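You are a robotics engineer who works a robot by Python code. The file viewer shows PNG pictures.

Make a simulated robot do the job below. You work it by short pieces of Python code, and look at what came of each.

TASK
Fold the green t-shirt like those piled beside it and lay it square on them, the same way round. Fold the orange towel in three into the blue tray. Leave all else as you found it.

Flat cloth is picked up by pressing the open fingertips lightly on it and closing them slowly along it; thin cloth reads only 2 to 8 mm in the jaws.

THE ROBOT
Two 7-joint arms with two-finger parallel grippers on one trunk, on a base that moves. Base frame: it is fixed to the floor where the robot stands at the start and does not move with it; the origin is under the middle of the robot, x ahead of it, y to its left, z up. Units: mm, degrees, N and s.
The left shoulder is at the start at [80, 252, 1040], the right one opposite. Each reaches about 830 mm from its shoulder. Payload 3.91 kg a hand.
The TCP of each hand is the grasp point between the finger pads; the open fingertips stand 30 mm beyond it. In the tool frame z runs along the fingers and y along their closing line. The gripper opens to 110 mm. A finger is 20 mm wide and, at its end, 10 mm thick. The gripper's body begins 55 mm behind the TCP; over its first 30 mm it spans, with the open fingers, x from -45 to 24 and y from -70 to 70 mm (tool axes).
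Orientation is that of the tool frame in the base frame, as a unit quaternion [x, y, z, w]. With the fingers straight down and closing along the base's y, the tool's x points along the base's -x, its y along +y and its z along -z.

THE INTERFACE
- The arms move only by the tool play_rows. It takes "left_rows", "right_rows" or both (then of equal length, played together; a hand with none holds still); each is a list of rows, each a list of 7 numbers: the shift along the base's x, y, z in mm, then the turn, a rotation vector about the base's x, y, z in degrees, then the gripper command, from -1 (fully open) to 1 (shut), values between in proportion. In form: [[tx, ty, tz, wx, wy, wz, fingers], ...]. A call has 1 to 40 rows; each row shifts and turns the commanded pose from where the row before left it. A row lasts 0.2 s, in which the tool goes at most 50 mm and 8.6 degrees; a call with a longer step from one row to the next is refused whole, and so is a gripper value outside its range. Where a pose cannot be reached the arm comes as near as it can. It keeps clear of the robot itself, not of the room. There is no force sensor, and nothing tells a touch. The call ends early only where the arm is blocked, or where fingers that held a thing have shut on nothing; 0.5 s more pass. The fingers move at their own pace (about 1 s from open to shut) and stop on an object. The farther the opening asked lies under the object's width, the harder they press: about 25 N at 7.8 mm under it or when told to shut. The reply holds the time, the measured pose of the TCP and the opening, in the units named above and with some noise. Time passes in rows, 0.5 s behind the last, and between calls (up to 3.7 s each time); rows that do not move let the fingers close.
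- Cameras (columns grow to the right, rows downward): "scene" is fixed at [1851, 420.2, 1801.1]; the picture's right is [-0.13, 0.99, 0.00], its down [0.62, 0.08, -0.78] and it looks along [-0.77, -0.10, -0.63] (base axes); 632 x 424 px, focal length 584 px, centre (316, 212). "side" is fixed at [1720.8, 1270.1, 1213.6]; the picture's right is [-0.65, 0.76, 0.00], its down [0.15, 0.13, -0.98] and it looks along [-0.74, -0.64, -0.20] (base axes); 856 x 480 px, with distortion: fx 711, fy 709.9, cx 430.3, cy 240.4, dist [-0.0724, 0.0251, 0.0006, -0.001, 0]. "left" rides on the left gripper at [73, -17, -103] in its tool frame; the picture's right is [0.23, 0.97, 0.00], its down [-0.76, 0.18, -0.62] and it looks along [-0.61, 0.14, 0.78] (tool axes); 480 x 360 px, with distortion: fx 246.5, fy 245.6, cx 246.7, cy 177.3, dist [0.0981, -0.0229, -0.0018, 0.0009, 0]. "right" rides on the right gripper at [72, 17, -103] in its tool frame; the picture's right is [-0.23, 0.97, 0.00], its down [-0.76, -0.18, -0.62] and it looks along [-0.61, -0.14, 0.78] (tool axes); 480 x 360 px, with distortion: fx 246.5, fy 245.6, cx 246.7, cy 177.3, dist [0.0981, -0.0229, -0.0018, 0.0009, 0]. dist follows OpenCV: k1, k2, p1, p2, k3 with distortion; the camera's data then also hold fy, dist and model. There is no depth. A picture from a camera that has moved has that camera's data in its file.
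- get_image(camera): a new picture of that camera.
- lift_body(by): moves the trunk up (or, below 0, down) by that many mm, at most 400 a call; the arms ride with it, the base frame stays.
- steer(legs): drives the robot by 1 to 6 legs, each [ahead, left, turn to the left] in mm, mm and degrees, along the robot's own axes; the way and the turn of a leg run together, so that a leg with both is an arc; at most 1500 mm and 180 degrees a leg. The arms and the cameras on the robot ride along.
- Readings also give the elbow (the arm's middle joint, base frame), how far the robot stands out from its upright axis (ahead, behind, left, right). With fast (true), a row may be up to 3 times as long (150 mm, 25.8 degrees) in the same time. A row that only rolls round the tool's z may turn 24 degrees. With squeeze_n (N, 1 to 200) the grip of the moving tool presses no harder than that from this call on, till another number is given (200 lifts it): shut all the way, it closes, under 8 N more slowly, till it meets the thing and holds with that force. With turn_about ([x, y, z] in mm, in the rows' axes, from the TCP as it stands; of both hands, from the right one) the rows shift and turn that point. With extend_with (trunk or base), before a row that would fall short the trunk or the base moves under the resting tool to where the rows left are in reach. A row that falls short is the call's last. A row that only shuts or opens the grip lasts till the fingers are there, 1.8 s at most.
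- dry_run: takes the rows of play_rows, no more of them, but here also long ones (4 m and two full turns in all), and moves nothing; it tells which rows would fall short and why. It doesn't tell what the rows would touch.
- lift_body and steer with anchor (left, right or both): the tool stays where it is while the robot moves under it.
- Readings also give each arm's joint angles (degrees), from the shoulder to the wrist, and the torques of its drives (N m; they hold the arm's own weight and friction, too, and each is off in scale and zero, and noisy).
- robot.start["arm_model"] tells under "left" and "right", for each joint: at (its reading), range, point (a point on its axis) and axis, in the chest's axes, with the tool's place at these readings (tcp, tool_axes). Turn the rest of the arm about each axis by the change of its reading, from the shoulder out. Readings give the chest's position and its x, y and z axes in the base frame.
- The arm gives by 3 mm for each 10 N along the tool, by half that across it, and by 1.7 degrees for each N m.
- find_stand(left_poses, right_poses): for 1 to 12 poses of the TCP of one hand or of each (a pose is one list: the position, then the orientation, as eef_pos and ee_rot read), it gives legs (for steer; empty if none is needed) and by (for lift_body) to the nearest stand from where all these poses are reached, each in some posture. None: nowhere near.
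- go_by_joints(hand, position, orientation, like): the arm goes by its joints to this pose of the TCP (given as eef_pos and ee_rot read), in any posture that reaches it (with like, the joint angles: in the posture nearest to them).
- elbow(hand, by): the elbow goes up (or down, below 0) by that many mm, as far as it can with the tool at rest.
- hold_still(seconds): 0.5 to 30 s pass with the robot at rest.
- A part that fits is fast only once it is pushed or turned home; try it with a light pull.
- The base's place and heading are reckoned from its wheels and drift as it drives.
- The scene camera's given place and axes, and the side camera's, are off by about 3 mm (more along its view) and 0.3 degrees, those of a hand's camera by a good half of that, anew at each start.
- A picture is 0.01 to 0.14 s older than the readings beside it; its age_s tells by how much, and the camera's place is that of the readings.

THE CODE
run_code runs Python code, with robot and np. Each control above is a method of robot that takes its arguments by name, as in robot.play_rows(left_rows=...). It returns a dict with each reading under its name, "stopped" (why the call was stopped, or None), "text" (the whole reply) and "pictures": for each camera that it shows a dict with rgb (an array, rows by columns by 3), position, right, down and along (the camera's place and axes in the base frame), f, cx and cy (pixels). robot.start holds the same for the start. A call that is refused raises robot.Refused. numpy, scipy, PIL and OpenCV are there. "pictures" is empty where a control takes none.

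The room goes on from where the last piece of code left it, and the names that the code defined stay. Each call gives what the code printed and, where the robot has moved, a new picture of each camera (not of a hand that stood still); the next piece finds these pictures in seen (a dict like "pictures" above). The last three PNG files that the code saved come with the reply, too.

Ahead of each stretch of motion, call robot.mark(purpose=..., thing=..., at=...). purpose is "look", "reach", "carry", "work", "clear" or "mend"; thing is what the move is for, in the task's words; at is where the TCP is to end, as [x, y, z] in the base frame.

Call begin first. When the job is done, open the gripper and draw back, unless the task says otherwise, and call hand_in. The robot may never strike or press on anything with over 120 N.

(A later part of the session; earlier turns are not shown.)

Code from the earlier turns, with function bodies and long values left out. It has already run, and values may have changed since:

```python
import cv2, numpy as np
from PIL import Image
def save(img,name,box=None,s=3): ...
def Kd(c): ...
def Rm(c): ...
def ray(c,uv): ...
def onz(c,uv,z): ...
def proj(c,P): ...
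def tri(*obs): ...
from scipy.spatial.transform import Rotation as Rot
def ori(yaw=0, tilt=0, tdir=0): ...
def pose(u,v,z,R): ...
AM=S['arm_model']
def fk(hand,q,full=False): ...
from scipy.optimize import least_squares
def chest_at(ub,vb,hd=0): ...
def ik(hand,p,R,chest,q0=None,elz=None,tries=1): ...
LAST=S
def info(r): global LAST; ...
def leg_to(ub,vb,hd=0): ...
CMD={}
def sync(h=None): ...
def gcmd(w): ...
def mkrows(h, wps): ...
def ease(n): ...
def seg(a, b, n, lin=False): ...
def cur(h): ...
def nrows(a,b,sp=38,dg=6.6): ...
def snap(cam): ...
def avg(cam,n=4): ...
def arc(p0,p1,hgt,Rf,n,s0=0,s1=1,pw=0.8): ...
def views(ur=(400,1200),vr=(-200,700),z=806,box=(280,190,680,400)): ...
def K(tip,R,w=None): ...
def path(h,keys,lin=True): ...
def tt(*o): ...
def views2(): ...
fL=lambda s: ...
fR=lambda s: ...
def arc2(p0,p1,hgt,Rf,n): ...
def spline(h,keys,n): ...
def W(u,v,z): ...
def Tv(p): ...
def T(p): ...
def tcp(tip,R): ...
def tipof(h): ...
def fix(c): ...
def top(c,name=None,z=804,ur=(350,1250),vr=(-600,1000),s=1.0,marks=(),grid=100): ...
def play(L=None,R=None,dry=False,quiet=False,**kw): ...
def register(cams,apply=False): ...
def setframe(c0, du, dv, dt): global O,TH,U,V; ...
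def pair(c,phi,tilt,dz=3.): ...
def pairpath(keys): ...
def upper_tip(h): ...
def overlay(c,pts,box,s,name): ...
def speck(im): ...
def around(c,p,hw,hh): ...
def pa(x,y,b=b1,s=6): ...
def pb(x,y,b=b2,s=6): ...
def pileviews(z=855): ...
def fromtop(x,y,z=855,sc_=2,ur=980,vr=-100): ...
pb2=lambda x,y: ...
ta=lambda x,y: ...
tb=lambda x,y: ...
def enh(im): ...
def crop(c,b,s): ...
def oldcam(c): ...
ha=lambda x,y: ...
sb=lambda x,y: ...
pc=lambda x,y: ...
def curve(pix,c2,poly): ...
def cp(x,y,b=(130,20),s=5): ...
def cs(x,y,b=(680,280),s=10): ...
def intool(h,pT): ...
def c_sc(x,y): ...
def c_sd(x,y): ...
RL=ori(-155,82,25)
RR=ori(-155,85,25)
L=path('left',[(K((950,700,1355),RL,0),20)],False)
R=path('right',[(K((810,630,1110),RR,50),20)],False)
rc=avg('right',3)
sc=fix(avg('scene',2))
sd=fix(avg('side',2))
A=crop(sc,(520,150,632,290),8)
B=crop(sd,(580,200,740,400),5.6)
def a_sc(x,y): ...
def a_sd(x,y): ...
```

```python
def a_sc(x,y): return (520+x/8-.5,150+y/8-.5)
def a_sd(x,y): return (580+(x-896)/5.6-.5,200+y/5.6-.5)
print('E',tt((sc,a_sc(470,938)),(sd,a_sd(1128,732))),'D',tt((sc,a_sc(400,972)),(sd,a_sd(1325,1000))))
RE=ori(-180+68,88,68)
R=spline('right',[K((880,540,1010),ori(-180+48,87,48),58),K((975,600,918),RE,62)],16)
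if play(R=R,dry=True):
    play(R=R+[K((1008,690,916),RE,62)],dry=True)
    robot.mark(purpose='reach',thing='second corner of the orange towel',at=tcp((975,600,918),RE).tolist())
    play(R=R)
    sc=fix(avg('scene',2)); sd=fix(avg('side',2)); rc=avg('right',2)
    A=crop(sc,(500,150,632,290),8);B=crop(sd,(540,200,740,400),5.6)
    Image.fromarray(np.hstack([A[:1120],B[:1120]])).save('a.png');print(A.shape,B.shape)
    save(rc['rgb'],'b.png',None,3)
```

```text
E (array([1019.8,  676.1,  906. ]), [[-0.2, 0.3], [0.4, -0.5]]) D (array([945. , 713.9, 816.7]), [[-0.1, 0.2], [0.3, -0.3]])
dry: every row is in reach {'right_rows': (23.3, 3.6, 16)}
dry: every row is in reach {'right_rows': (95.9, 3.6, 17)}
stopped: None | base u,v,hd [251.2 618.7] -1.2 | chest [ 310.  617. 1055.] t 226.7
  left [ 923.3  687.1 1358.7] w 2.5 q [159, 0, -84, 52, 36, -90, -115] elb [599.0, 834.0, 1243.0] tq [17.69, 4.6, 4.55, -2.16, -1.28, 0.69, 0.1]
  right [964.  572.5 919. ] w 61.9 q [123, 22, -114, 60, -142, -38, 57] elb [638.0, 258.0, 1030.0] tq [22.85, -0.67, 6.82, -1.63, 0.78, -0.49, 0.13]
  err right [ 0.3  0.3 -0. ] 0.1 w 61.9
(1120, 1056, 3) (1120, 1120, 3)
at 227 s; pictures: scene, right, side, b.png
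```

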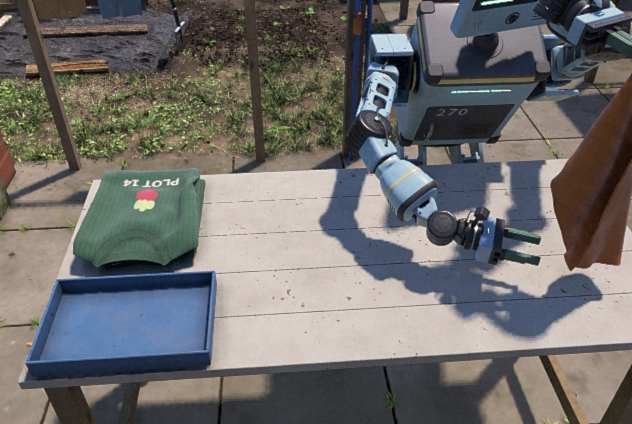

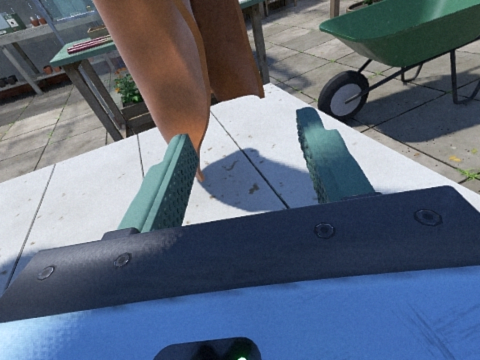

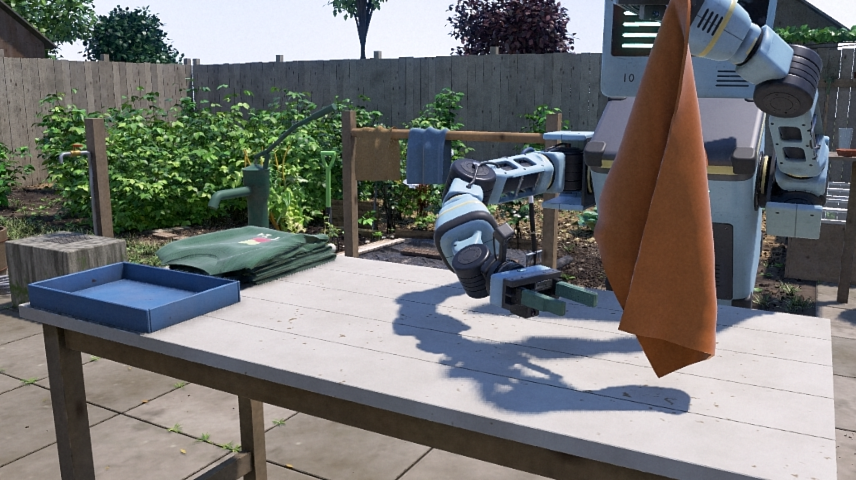

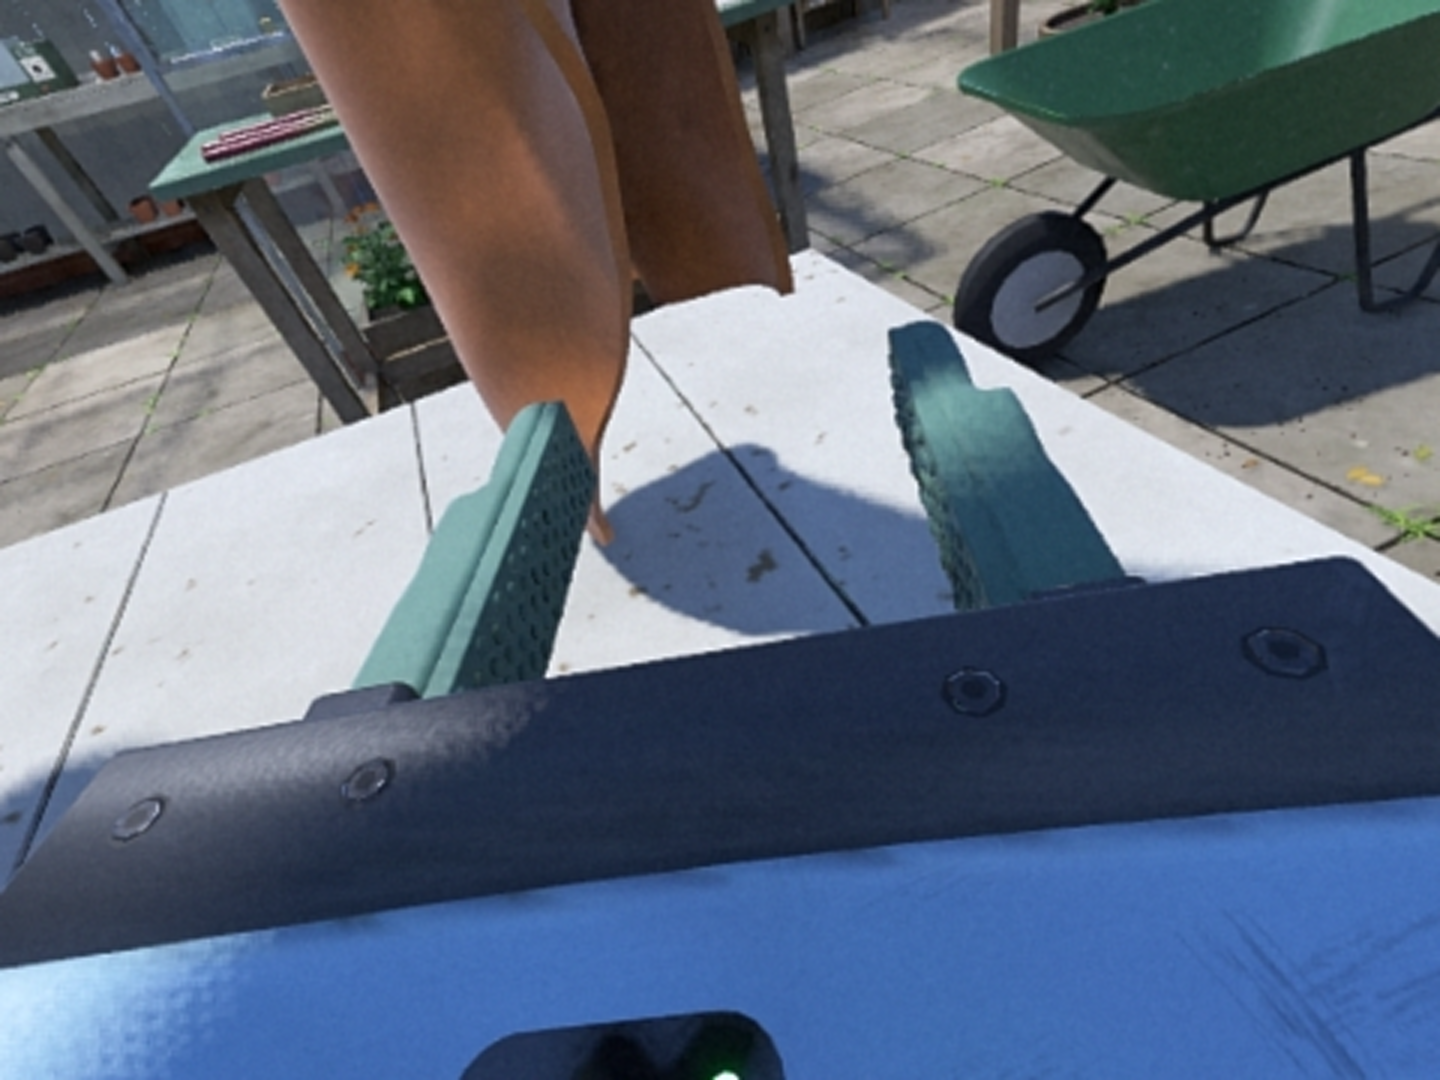

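```python
for i in range(3):
    sd=fix(snap('side')); rc=snap('right')
    def tipfind(c,x,y):
        return None
    Image.fromarray(np.hstack([crop(sd,(600,300,660,350),12),crop(rc,(230,60,290,110),12)])).save('abc'[i]+'.png')
print(tt((rc,(261.5,97)),(sd,(618,329))))
print(tt((rc,(201.5,181)),(sd,(659,377))))
```

```text
(array([1016.2,  671.4,  906.2]), [[0.9, 0.9], [0.6, -0.6]])
(array([937.4, 716.7, 816.3]), [[0.5, 0.4], [0.4, -0.4]])
at 227 s; pictures: a.png, b.png, c.png
```

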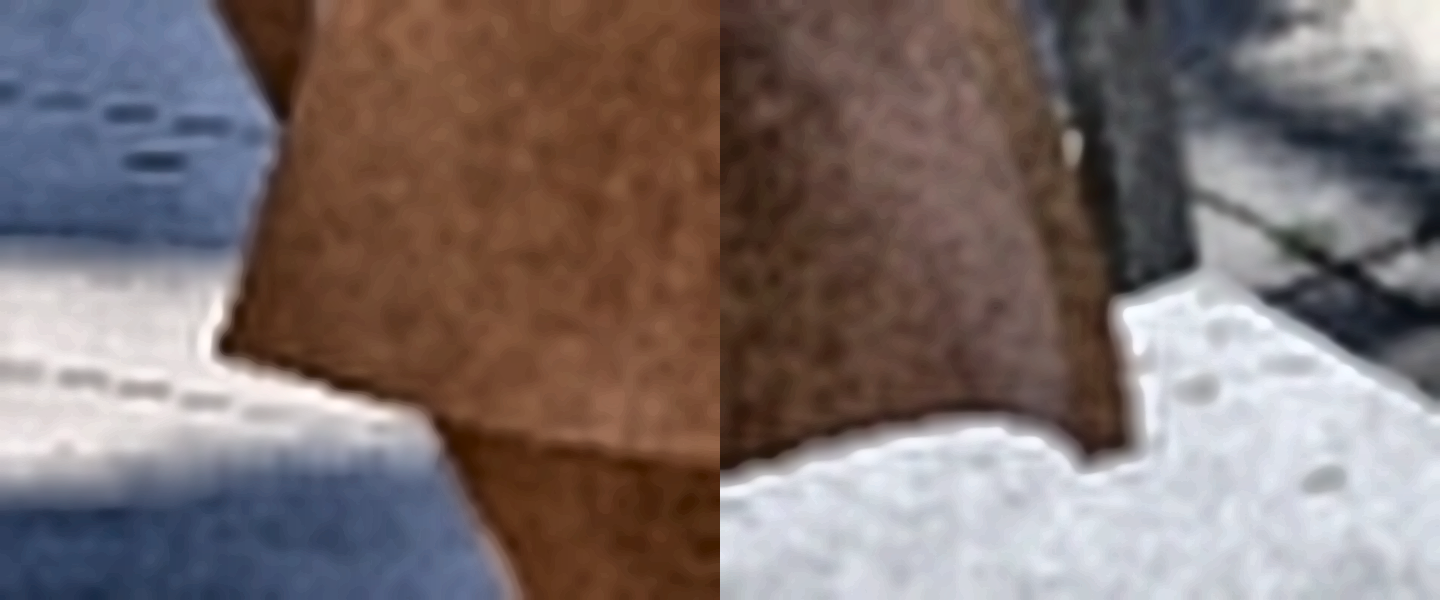

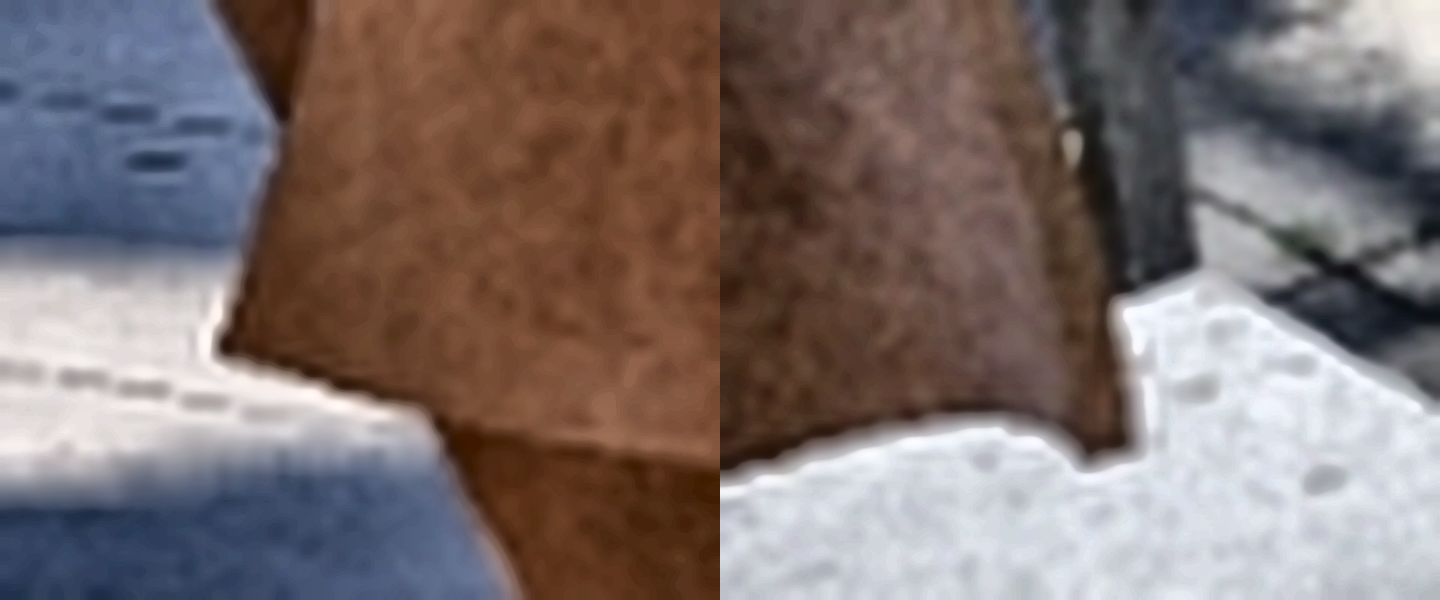

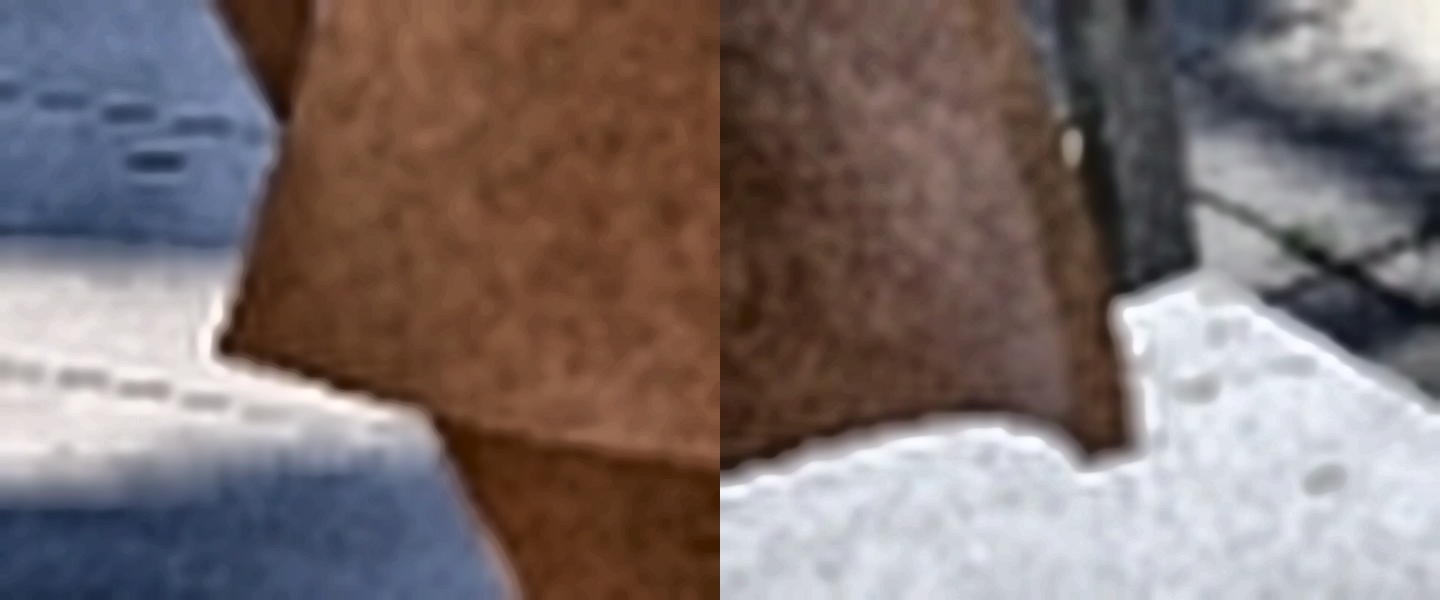

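```python
RE=ori(-180+72,90,72)
R=path('right',[(K((1016,699,925),RE,44),7)],False)
R+=seg(R[-1],K((1016,699,925),RE,0),5,True)+[K((1016,699,925),RE,0)]
if play(R=R,dry=True):
    robot.mark(purpose='reach',thing='second corner of the orange towel',at=tcp((1016,699,925),RE).tolist())
    play(R=R)
    sd=fix(avg('side',2)); rc=avg('right',2)
    Image.fromarray(crop(sd,(540,250,740,400),6)).save('a.png')
    save(rc['rgb'],'b.png',None,3)
```

```text
dry: right hand would fall short: row 7 (row 7: the arm is stretched; short by 10.0 mm and 0.0 degrees; the last pose is in reach with the trunk moved by -50.0 mm; with extend_with the robot looks for a place from which the rows are in reach) {'right_rows': (19.1, 0.8, 13)}
at 227 s; pictures: scene, side
```

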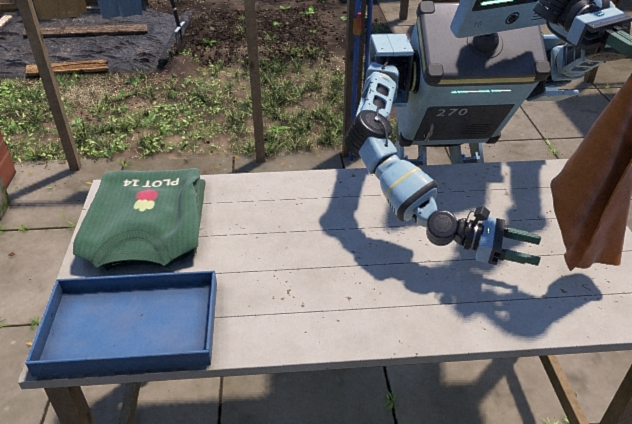

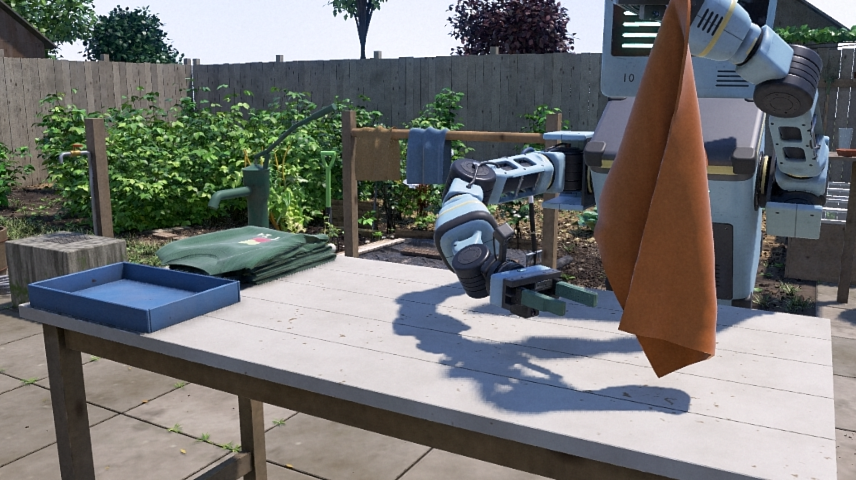

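```python
RE=ori(-180+64,88,64)
R=path('right',[(K((1016,698,925),RE,46),7)],False)
R+=seg(R[-1],K((1016,698,925),RE,0),5,True)+[K((1016,698,925),RE,0)]
if play(R=R,dry=True):
    robot.mark(purpose='reach',thing='second corner of the orange towel',at=tcp((1016,698,925),RE).tolist())
    play(R=R)
    sd=fix(avg('side',2)); rc=avg('right',2)
    Image.fromarray(crop(sd,(540,250,740,400),6)).save('a.png')
    save(rc['rgb'],'b.png',None,3)
```

```text
dry: every row is in reach {'right_rows': (18.9, 0.7, 13)}
stopped: None | base u,v,hd [251.1 618.8] -1.2 | chest [ 310.  617. 1055.] t 230.8
  left [ 923.2  686.9 1358.8] w 2.5 q [159, 0, -84, 52, 36, -90, -115] elb [599.0, 834.0, 1243.0] tq [17.61, 4.36, 4.4, -2.44, -1.23, 0.68, 0.06]
  right [1002.8  670.6  926.9] w 2.8 q [121, 3, -114, 39, -139, -34, 62] elb [654.0, 366.0, 1016.0] tq [24.42, -1.59, 5.35, -2.35, 0.61, -0.5, 0.19]
  err right [-0.  -0.5  0.9] 0.2 w 2.8
at 231 s; pictures: scene, right, side, a.png, b.png
```

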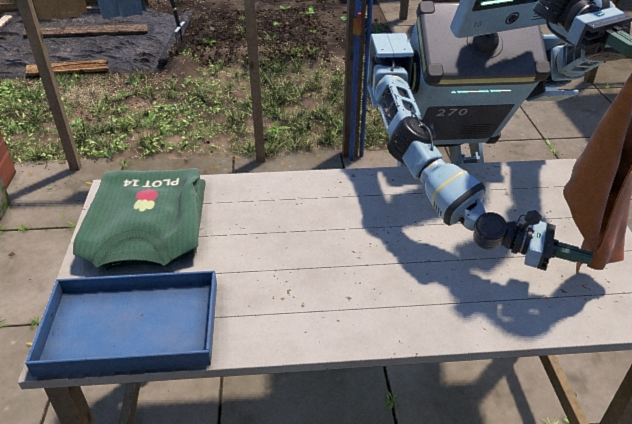

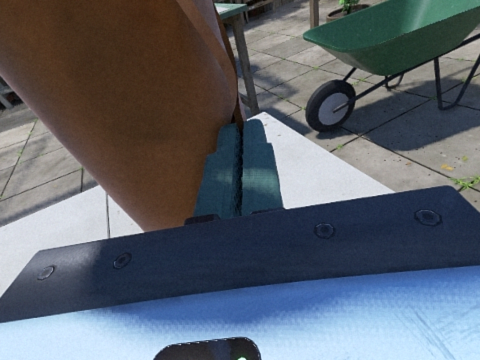

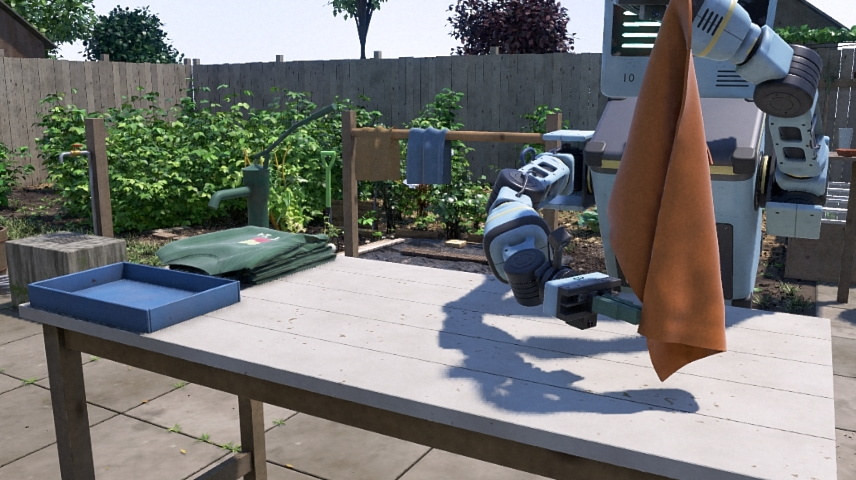

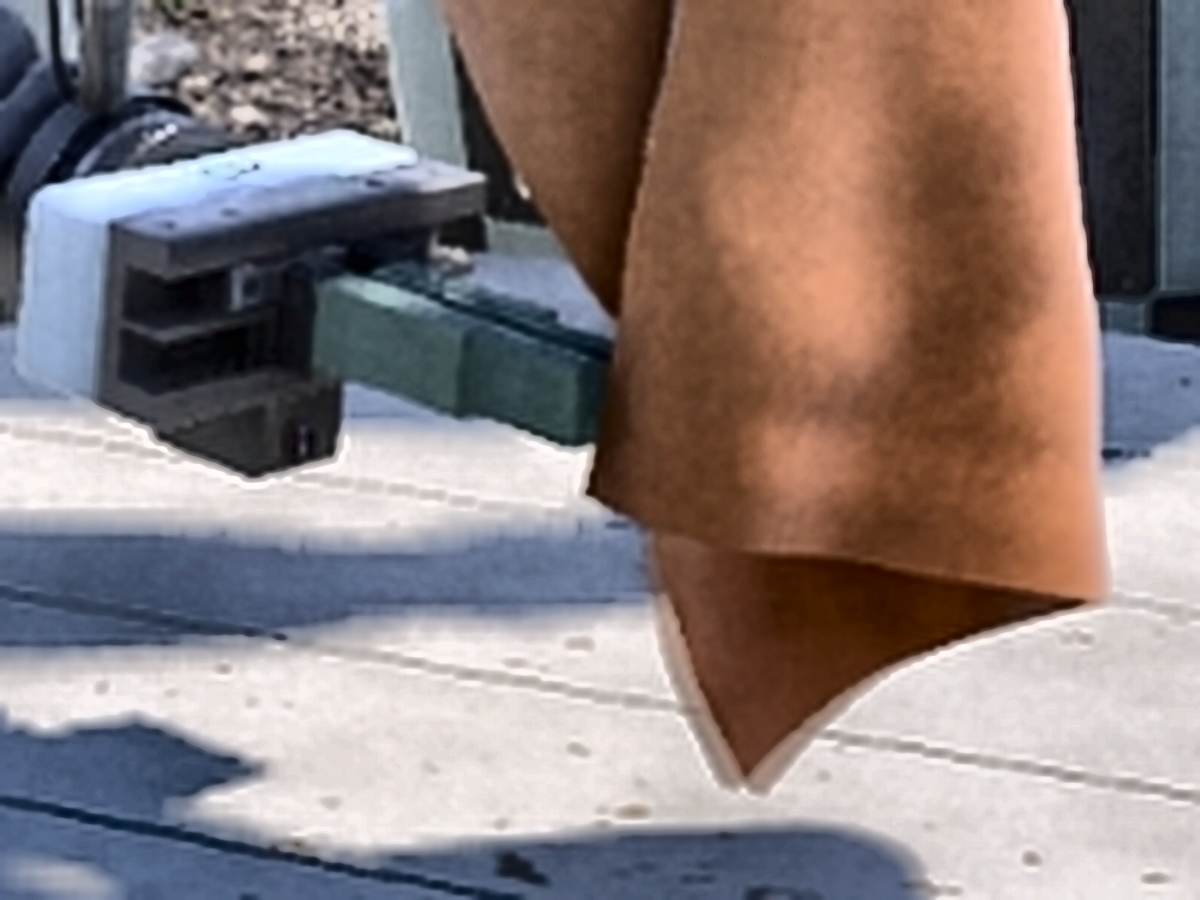

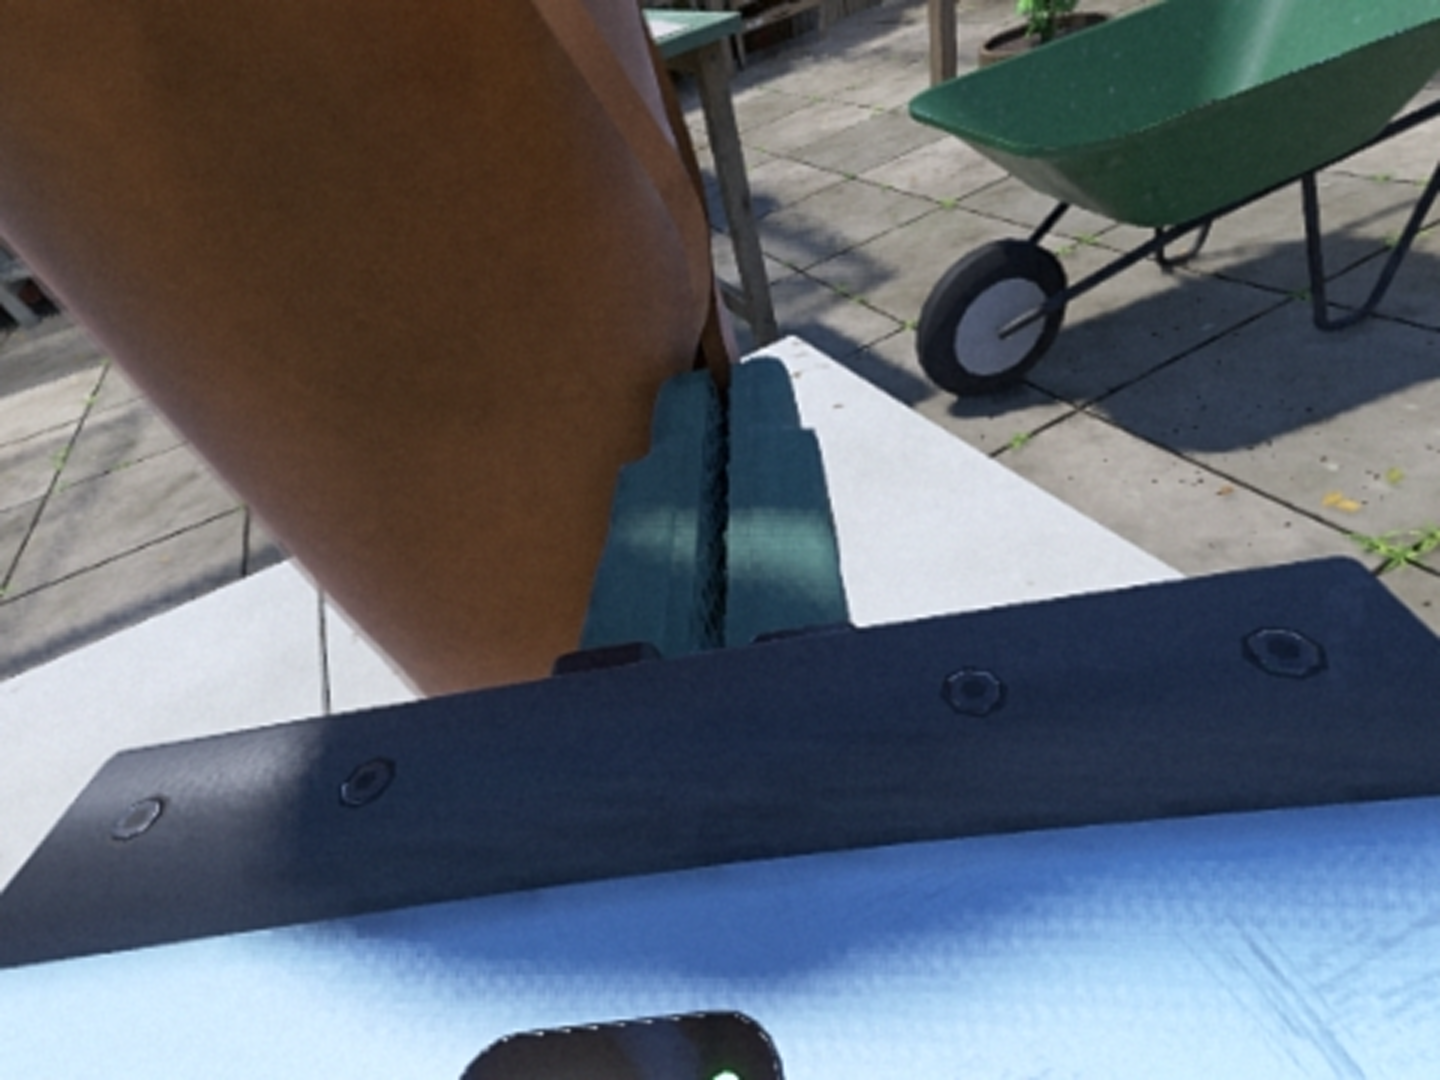

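```python
def slerpR(a,b,s): return Rot.from_rotvec((b*a.inv()).as_rotvec()*s)*a
l0=tipof('left');r0=tipof('right');d0=r0-l0
l1=np.array([900,690,1135.]);d1=np.array([0,-432,0.])
RR1=ori(-90,38,0);RR0=CMD['right'][1]
L=[];R=[]
ang=np.arccos(d0@d1/np.linalg.norm(d0)/np.linalg.norm(d1))
for s in ease(26):
    l=l0+(l1-l0)*np.array([s,s,s**1.8])
    d=(np.sin((1-s)*ang)*d0+np.sin(s*ang)*d1)/np.sin(ang)*(1-0.03*np.sin(np.pi*s))
    hd=25-115*s
    L.append(K(l,ori(-180+hd,82-17*s,hd),0));R.append(K(l+d,slerpR(RR0,RR1,s),0))
play(L=L,R=R,dry=True)
```

```text
dry: left hand would fall short: row 16, 17, 18, 19, 20, 21, 22, 23, 24, 25, 26 (row 16: joint 7 at its end (1 is at the shoulder); short by 5.0 mm and 2.0 degrees; another posture of the arm reaches the last pose; with extend_with the robot looks for a place from which the rows are in reach)
right hand would fall short: row 12, 13, 14, 15, 16, 17, 18, 19, 20, 21, 22, 23, 24, 25, 26 (row 12: joint 3, 5 at its end (1 is at the shoulder); short by 10.0 mm and 2.0 degrees; another posture of the arm reaches the last pose; with extend_with the robot looks for a place from which the rows are in reach) {'left_rows': (13.2, 5.6, 26), 'right_rows': (27.5, 4.3, 26)}
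at 233 s; pictures: scene, side
```

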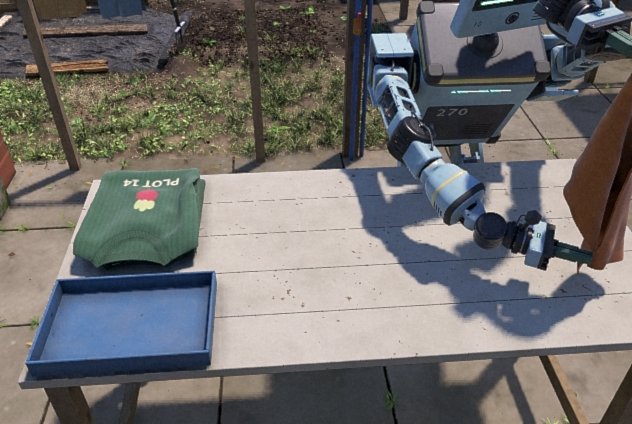

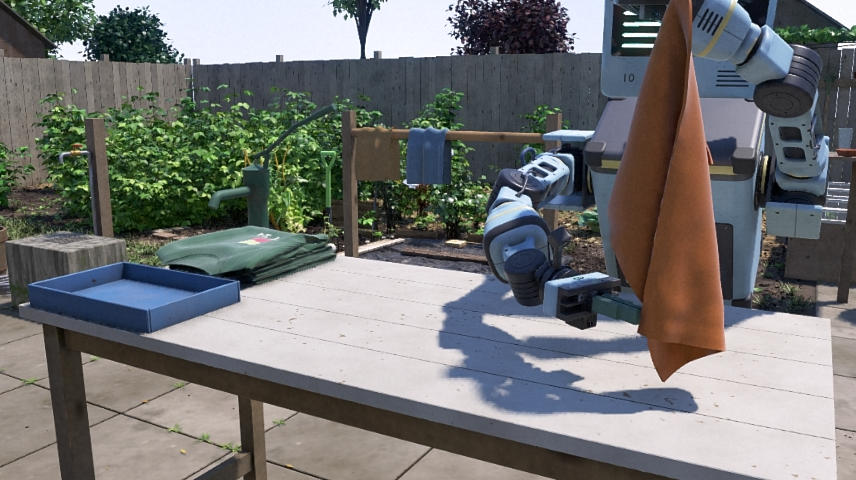

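```python
print([k for k in LAST.keys()])
ch=chest_at(251,619,-1.2);print(T(ch[0]))
for nm,h,k,q0 in [('Lspread','left',K((900,690,1135),ori(-270,65,-90)),[150,20,-84,60,0,80,-40]),
                  ('Lend','left',K((630,690,815),ori(0,50,-90)),[110,60,-84,110,-30,60,-110]),
                  ('Rspread','right',K((900,258,1135),ori(-90,38,0)),[160,30,-90,70,-80,90,-20]),
                  ('Rend','right',K((630,258,815),ori(-90,45,0)),[120,80,-90,120,-80,90,-20])]:
    q,e,el=ik(h,k[0],k[1],ch,q0);print(nm,q.round(0),round(e,1),el.round(0))
```

```text
['stopped', 'text', 'clock', 'left_eef_pos', 'left_ee_rot', 'left_gripper_width', 'left_joint angles', 'left_joint torques', 'left_elbow', 'right_eef_pos', 'right_ee_rot', 'right_gripper_width', 'right_joint angles', 'right_joint torques', 'right_elbow', "right joints allow a turn about the tool's z of", 'trunk travel left (down, up)', 'robot x, y, heading', 'stands out', 'chest position', 'chest axes', 'pictures']
[ 313.64281532  620.38841236 1051.5       ]
Lspread [137. -13. -81.  11. -36.  58. -65.] 89.2 [ 641.  762. 1119.]
Lend [ 102.   21.  -76.   92.  -89.   50. -117.] 0.0 [640. 956. 932.]
Rspread [ 146.   49.  -68.   37. -104.   88. -104.] 0.0 [ 538.  132. 1143.]
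Rend [  98.  115.  -87.  130. -120.   26.  -56.] 0.0 [ 217.   56. 1091.]
at 233 s; pictures: none, as the robot has not moved
```

```python
for h in ('left','right'):
    q=np.array(LAST[h+'_joint angles']);P,Rt=fk(h,q)
    print(h,T(ch[0]+ch[1]@P).round(0),T(LAST[h+'_eef_pos']).round(0),np.degrees((Rot.from_matrix(ch[1]@Rt)*Rot.from_quat(LAST[h+'_ee_rot']).inv()).magnitude()).round(1))
print(ch[1].round(2),np.round(LAST['chest axes'],2))
print(Tv(ori(-90,38,0).apply([0,0,1])).round(2),Tv(ori(-90,38,0).apply([1,0,0])).round(2),Tv(ori(-270,65,-90).apply([0,0,1])).round(2),Tv(ori(-270,65,-90).apply([1,0,0])).round(2))
print(AM['right']['range'])
```

```text
left [ 928.  691. 1352.] [ 923.  687. 1359.] 0.3
right [1007.  674.  920.] [1003.  671.  927.] 0.2
[[ 0.81 -0.25  0.53]
 [ 0.21  0.97  0.14]
 [-0.55  0.    0.83]] [[ 0.81  0.21 -0.55]
 [-0.25  0.97  0.  ]
 [ 0.53  0.14  0.84]]
[ 0.62  0.   -0.79] [-0.  1.  0.] [-0.   -0.91 -0.42] [-0.   -0.42  0.91]
[[-66.0, 170.0], [-23.0, 147.0], [-147.0, 147.0], [2.0, 144.0], [-164.0, 164.0], [-115.0, 115.0], [-172.0, 172.0]]
at 233 s; pictures: none, as the robot has not moved
```

```python
ch=(np.array(LAST['chest position']),np.array(LAST['chest axes']).T)
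QS={}
for nm,h,k,q0 in [('Lspread','left',K((900,690,1135),ori(-270,65,-90)),[150,20,-84,60,0,80,-40]),
                  ('Lend','left',K((630,690,815),ori(0,50,-90)),[110,60,-84,110,-30,60,-110]),
                  ('Rspread','right',K((900,258,1135),ori(-90,38,0)),[160,30,-90,70,-80,90,-20]),
                  ('Rend','right',K((630,258,815),ori(-90,45,0)),[120,80,-90,120,-80,90,-20])]:
    q,e,el=ik(h,W(*k[0]),k[1],ch,q0);print(nm,q.round(0),round(e,1),el.round(0));QS[nm]=q
def ikpos(h,tipT,qref,wt=np.array([.3,.3,.3,.3,1,1,1])):
    rg=np.array(AM[h]['range'])
    def f(q):
        P,Rt=fk(h,q);P=ch[0]+ch[1]@(P+30*Rt[:,2]);return np.concatenate([(P-W(*tipT))*3,(q-qref)*wt])
    q=least_squares(f,np.clip(qref,rg[:,0]+1,rg[:,1]-1),bounds=(rg[:,0],rg[:,1])).x
    return q,Rot.from_matrix(ch[1]@fk(h,q)[1])
qL0=np.array(LAST['left_joint angles']);qR0=np.array(LAST['right_joint angles'])
L=[];R=[]
S=ease(30)
def corr(R0,Rf,s): return Rot.from_rotvec((R0*Rf.inv()).as_rotvec()*(1-s))
RL0=ikpos('left',l0,qL0)[1];RRa=ikpos('right',r0,qR0)[1]
for i,s in enumerate(S):
    l=l0+(l1-l0)*np.array([s,s,s**1.8])
    d=(np.sin((1-s)*ang)*d0+np.sin(s*ang)*d1)/np.sin(ang)*(1-0.03*np.sin(np.pi*s))
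    ql,Rl=ikpos('left',l,qL0*(1-s)+QS['Lspread']*s);qr,Rr=ikpos('right',l+d,qR0*(1-s)+QS['Rspread']*s)
    Rl=corr(CMD['left'][1],RL0,s)*Rl;Rr=corr(CMD['right'][1],RRa,s)*Rr
    L.append(K(l,Rl,0));R.append(K(l+d,Rr,0))
    if i%3==2: print(round(s,2),l.round(0),ql.round(0),Tv(Rl.apply([0,0,1])).round(2),Tv(Rl.apply([1,0,0])).round(2),'|',(l+d).round(0),qr.round(0),Tv(Rr.apply([0,0,1])).round(2))
play(L=L,R=R,dry=True)
```

```text
Lspread [130.  26. -63.  54. -49.  81. -54.] 0.0 [ 640.  986. 1092.]
Lend [  85.   59.  -64.  133.  -90.   50. -117.] 0.0 [ 497. 1136.  932.]
Rspread [ 142.   48.  -72.   81. -102.   92.  -60.] 0.0 [ 544.  132. 1133.]
Rend [  74.  103.  -65.  144. -142.   38.  -24.] 46.4 [ 293.   34. 1089.]
0.06 [ 947.  699. 1353.] [ 157.   12.  -84.   73.   32.  -82. -111.] [0.98 0.22 0.01] [-0.01 -0.02  1.  ] | [1012.  654.  928.] [ 123.   13. -112.   53. -137.  -27.   54.] [ 0.49  0.87 -0.06]
0.15 [ 942.  698. 1348.] [ 152.   24.  -83.   88.   24.  -66. -106.] [ 0.98 -0.05  0.17] [-0.17  0.    0.99] | [1006.  596.  936.] [ 125.   24. -110.   68. -134.  -16.   43.] [ 0.58  0.81 -0.11]
0.26 [ 937.  697. 1336.] [146.  33. -82.  95.  15. -47. -99.] [ 0.9 -0.3  0.3] [-0.29  0.09  0.95] | [996. 529. 950.] [ 127.   35. -106.   81. -130.   -3.   30.] [ 0.69  0.7  -0.19]
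0.38 [ 931.  696. 1317.] [140.  39. -80.  95.   4. -25. -92.] [ 0.77 -0.52  0.37] [-0.34  0.15  0.93] | [984. 461. 971.] [ 130.   44. -102.   91. -125.   13.   16.] [ 0.78  0.56 -0.28]
0.5 [ 925.  695. 1292.] [135.  42. -78.  91.  -6.  -3. -84.] [ 0.61 -0.71  0.35] [-0.35  0.16  0.92] | [970. 398. 998.] [ 132.   51.  -96.   96. -120.   29.    1.] [ 0.83  0.4  -0.39]
0.62 [ 919.  694. 1261.] [132.  42. -75.  84. -17.  18. -77.] [ 0.45 -0.86  0.24] [-0.31  0.1   0.94] | [ 954.  344. 1029.] [ 135.   55.  -90.   98. -115.   45.  -14.] [ 0.84  0.25 -0.49]
0.74 [ 913.  693. 1226.] [130.  39. -71.  76. -27.  39. -69.] [ 0.3  -0.95  0.06] [-0.25 -0.02  0.97] | [ 938.  304. 1061.] [ 138.   55.  -85.   96. -111.   61.  -29.] [ 0.8   0.12 -0.58]
0.85 [ 908.  692. 1191.] [130.  35. -68.  67. -36.  56. -63.] [ 0.18 -0.97 -0.14] [-0.17 -0.17  0.97] | [ 923.  277. 1091.] [ 140.   53.  -79.   92. -107.   74.  -42.] [ 0.74  0.04 -0.67]
0.94 [ 903.  691. 1160.] [130.  31. -65.  60. -43.  70. -57.] [ 0.08 -0.95 -0.31] [-0.08 -0.31  0.95] | [ 910.  263. 1117.] [ 141.   51.  -75.   86. -104.   84.  -53.] [ 0.67  0.   -0.74]
1.0 [ 900.  690. 1135.] [130.  26. -63.  54. -49.  81. -54.] [ 0.   -0.91 -0.42] [ 0.   -0.42  0.91] | [ 900.  258. 1135.] [ 142.   48.  -72.   81. -102.   92.  -60.] [ 0.62  0.   -0.79]
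dry: every row is in reach {'left_rows': (9.8, 6.2, 30), 'right_rows': (23.3, 5.0, 30)}
at 233 s; pictures: scene, side
```

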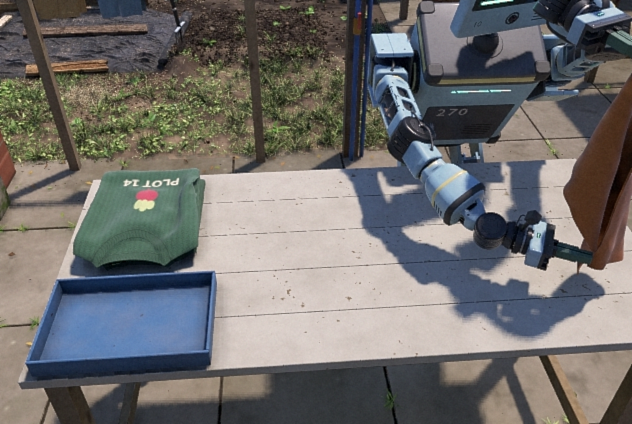

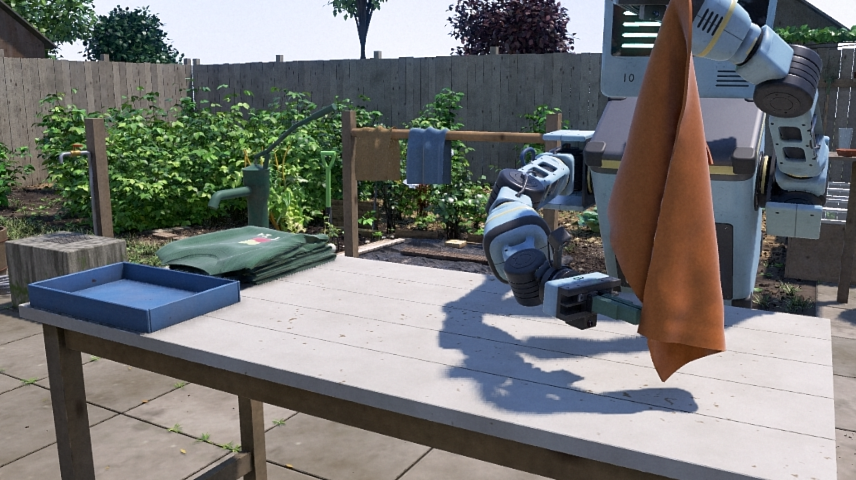

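```python
l1=np.array([925,690,1130.])
QS['Lspread']=ik('left',W(*K(l1,ori(-270,65,-85))[0]),ori(-270,65,-85),ch,QS['Lspread'])[0]
QS['Rspread']=ik('right',W(*K(l1+d1,ori(-90,38,0))[0]),ori(-90,38,0),ch,QS['Rspread'])[0]
L=[];R=[]
for i,s in enumerate(ease(28)):
    l=l0+(l1-l0)*np.array([s,s,s**1.8])
    d=(np.sin((1-s)*ang)*d0+np.sin(s*ang)*d1)/np.sin(ang)*(1-0.03*np.sin(np.pi*s))
    ql,Rl=ikpos('left',l,qL0*(1-s)+QS['Lspread']*s);qr,Rr=ikpos('right',l+d,qR0*(1-s)+QS['Rspread']*s)
    Rl=corr(CMD['left'][1],RL0,s)*Rl;Rr=corr(CMD['right'][1],RRa,s)*Rr
    L.append(K(l,Rl,0));R.append(K(l+d,Rr,0))
if play(L=L,R=R,dry=True):
    robot.mark(purpose='work',thing='orange towel, spread by two corners',at=L[-1][0].tolist() if False else W(*L[-1][0]).tolist())
    play(L=L,R=R)
```

```text
dry: every row is in reach {'left_rows': (10.7, 6.5, 28), 'right_rows': (24.7, 5.4, 28)}
stopped: None | base u,v,hd [251.2 618.7] -1.2 | chest [ 310.  616. 1056.] t 238.9
  left [ 921.9  716.6 1142. ] w 2.5 q [149, 26, -110, 52, -8, 68, -74] elb [619.0, 985.0, 1169.0] tq [20.44, -0.03, 6.23, -2.93, 0.51, -0.25, 0.11]
  right [ 905.9  257.9 1153.2] w 2.5 q [154, 46, -92, 75, -92, 80, -62] elb [535.0, 141.0, 1171.0] tq [19.27, -4.94, 6.61, -1.19, -0.54, -0.7, 0.24]
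  err left [-0.8 -0.5 -0.7] 0.1 w 2.5
  err right [-0.6 -0.1 -0.4] 0.2 w 2.5
at 239 s; pictures: scene, right, left, side
```

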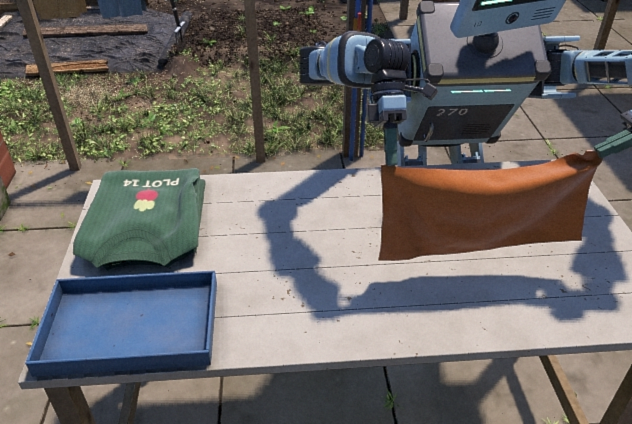

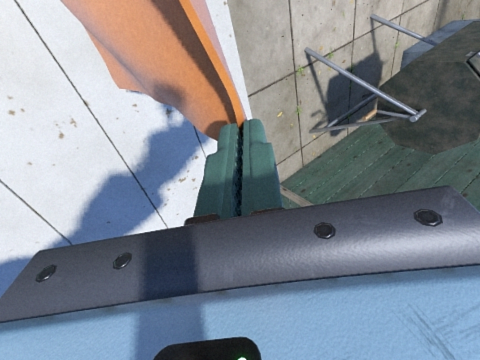

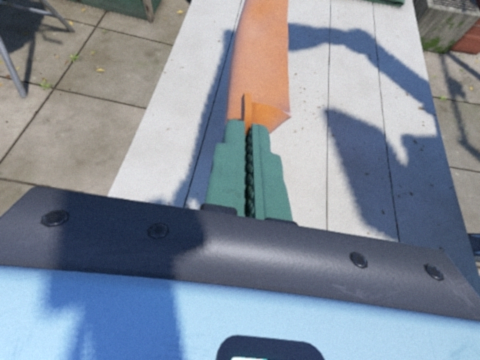

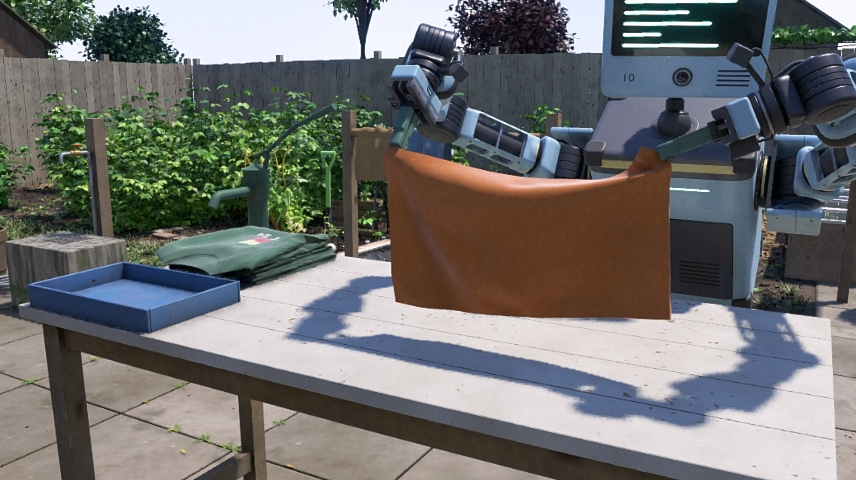

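```python
sc=fix(avg('scene',3)); sd=fix(avg('side',3))
Image.fromarray(crop(sc,(360,130,620,280),6)).save('a.png');Image.fromarray(crop(sd,(370,125,700,335),5)).save('b.png')
```

```text
at 242 s; pictures: a.png, b.png
```

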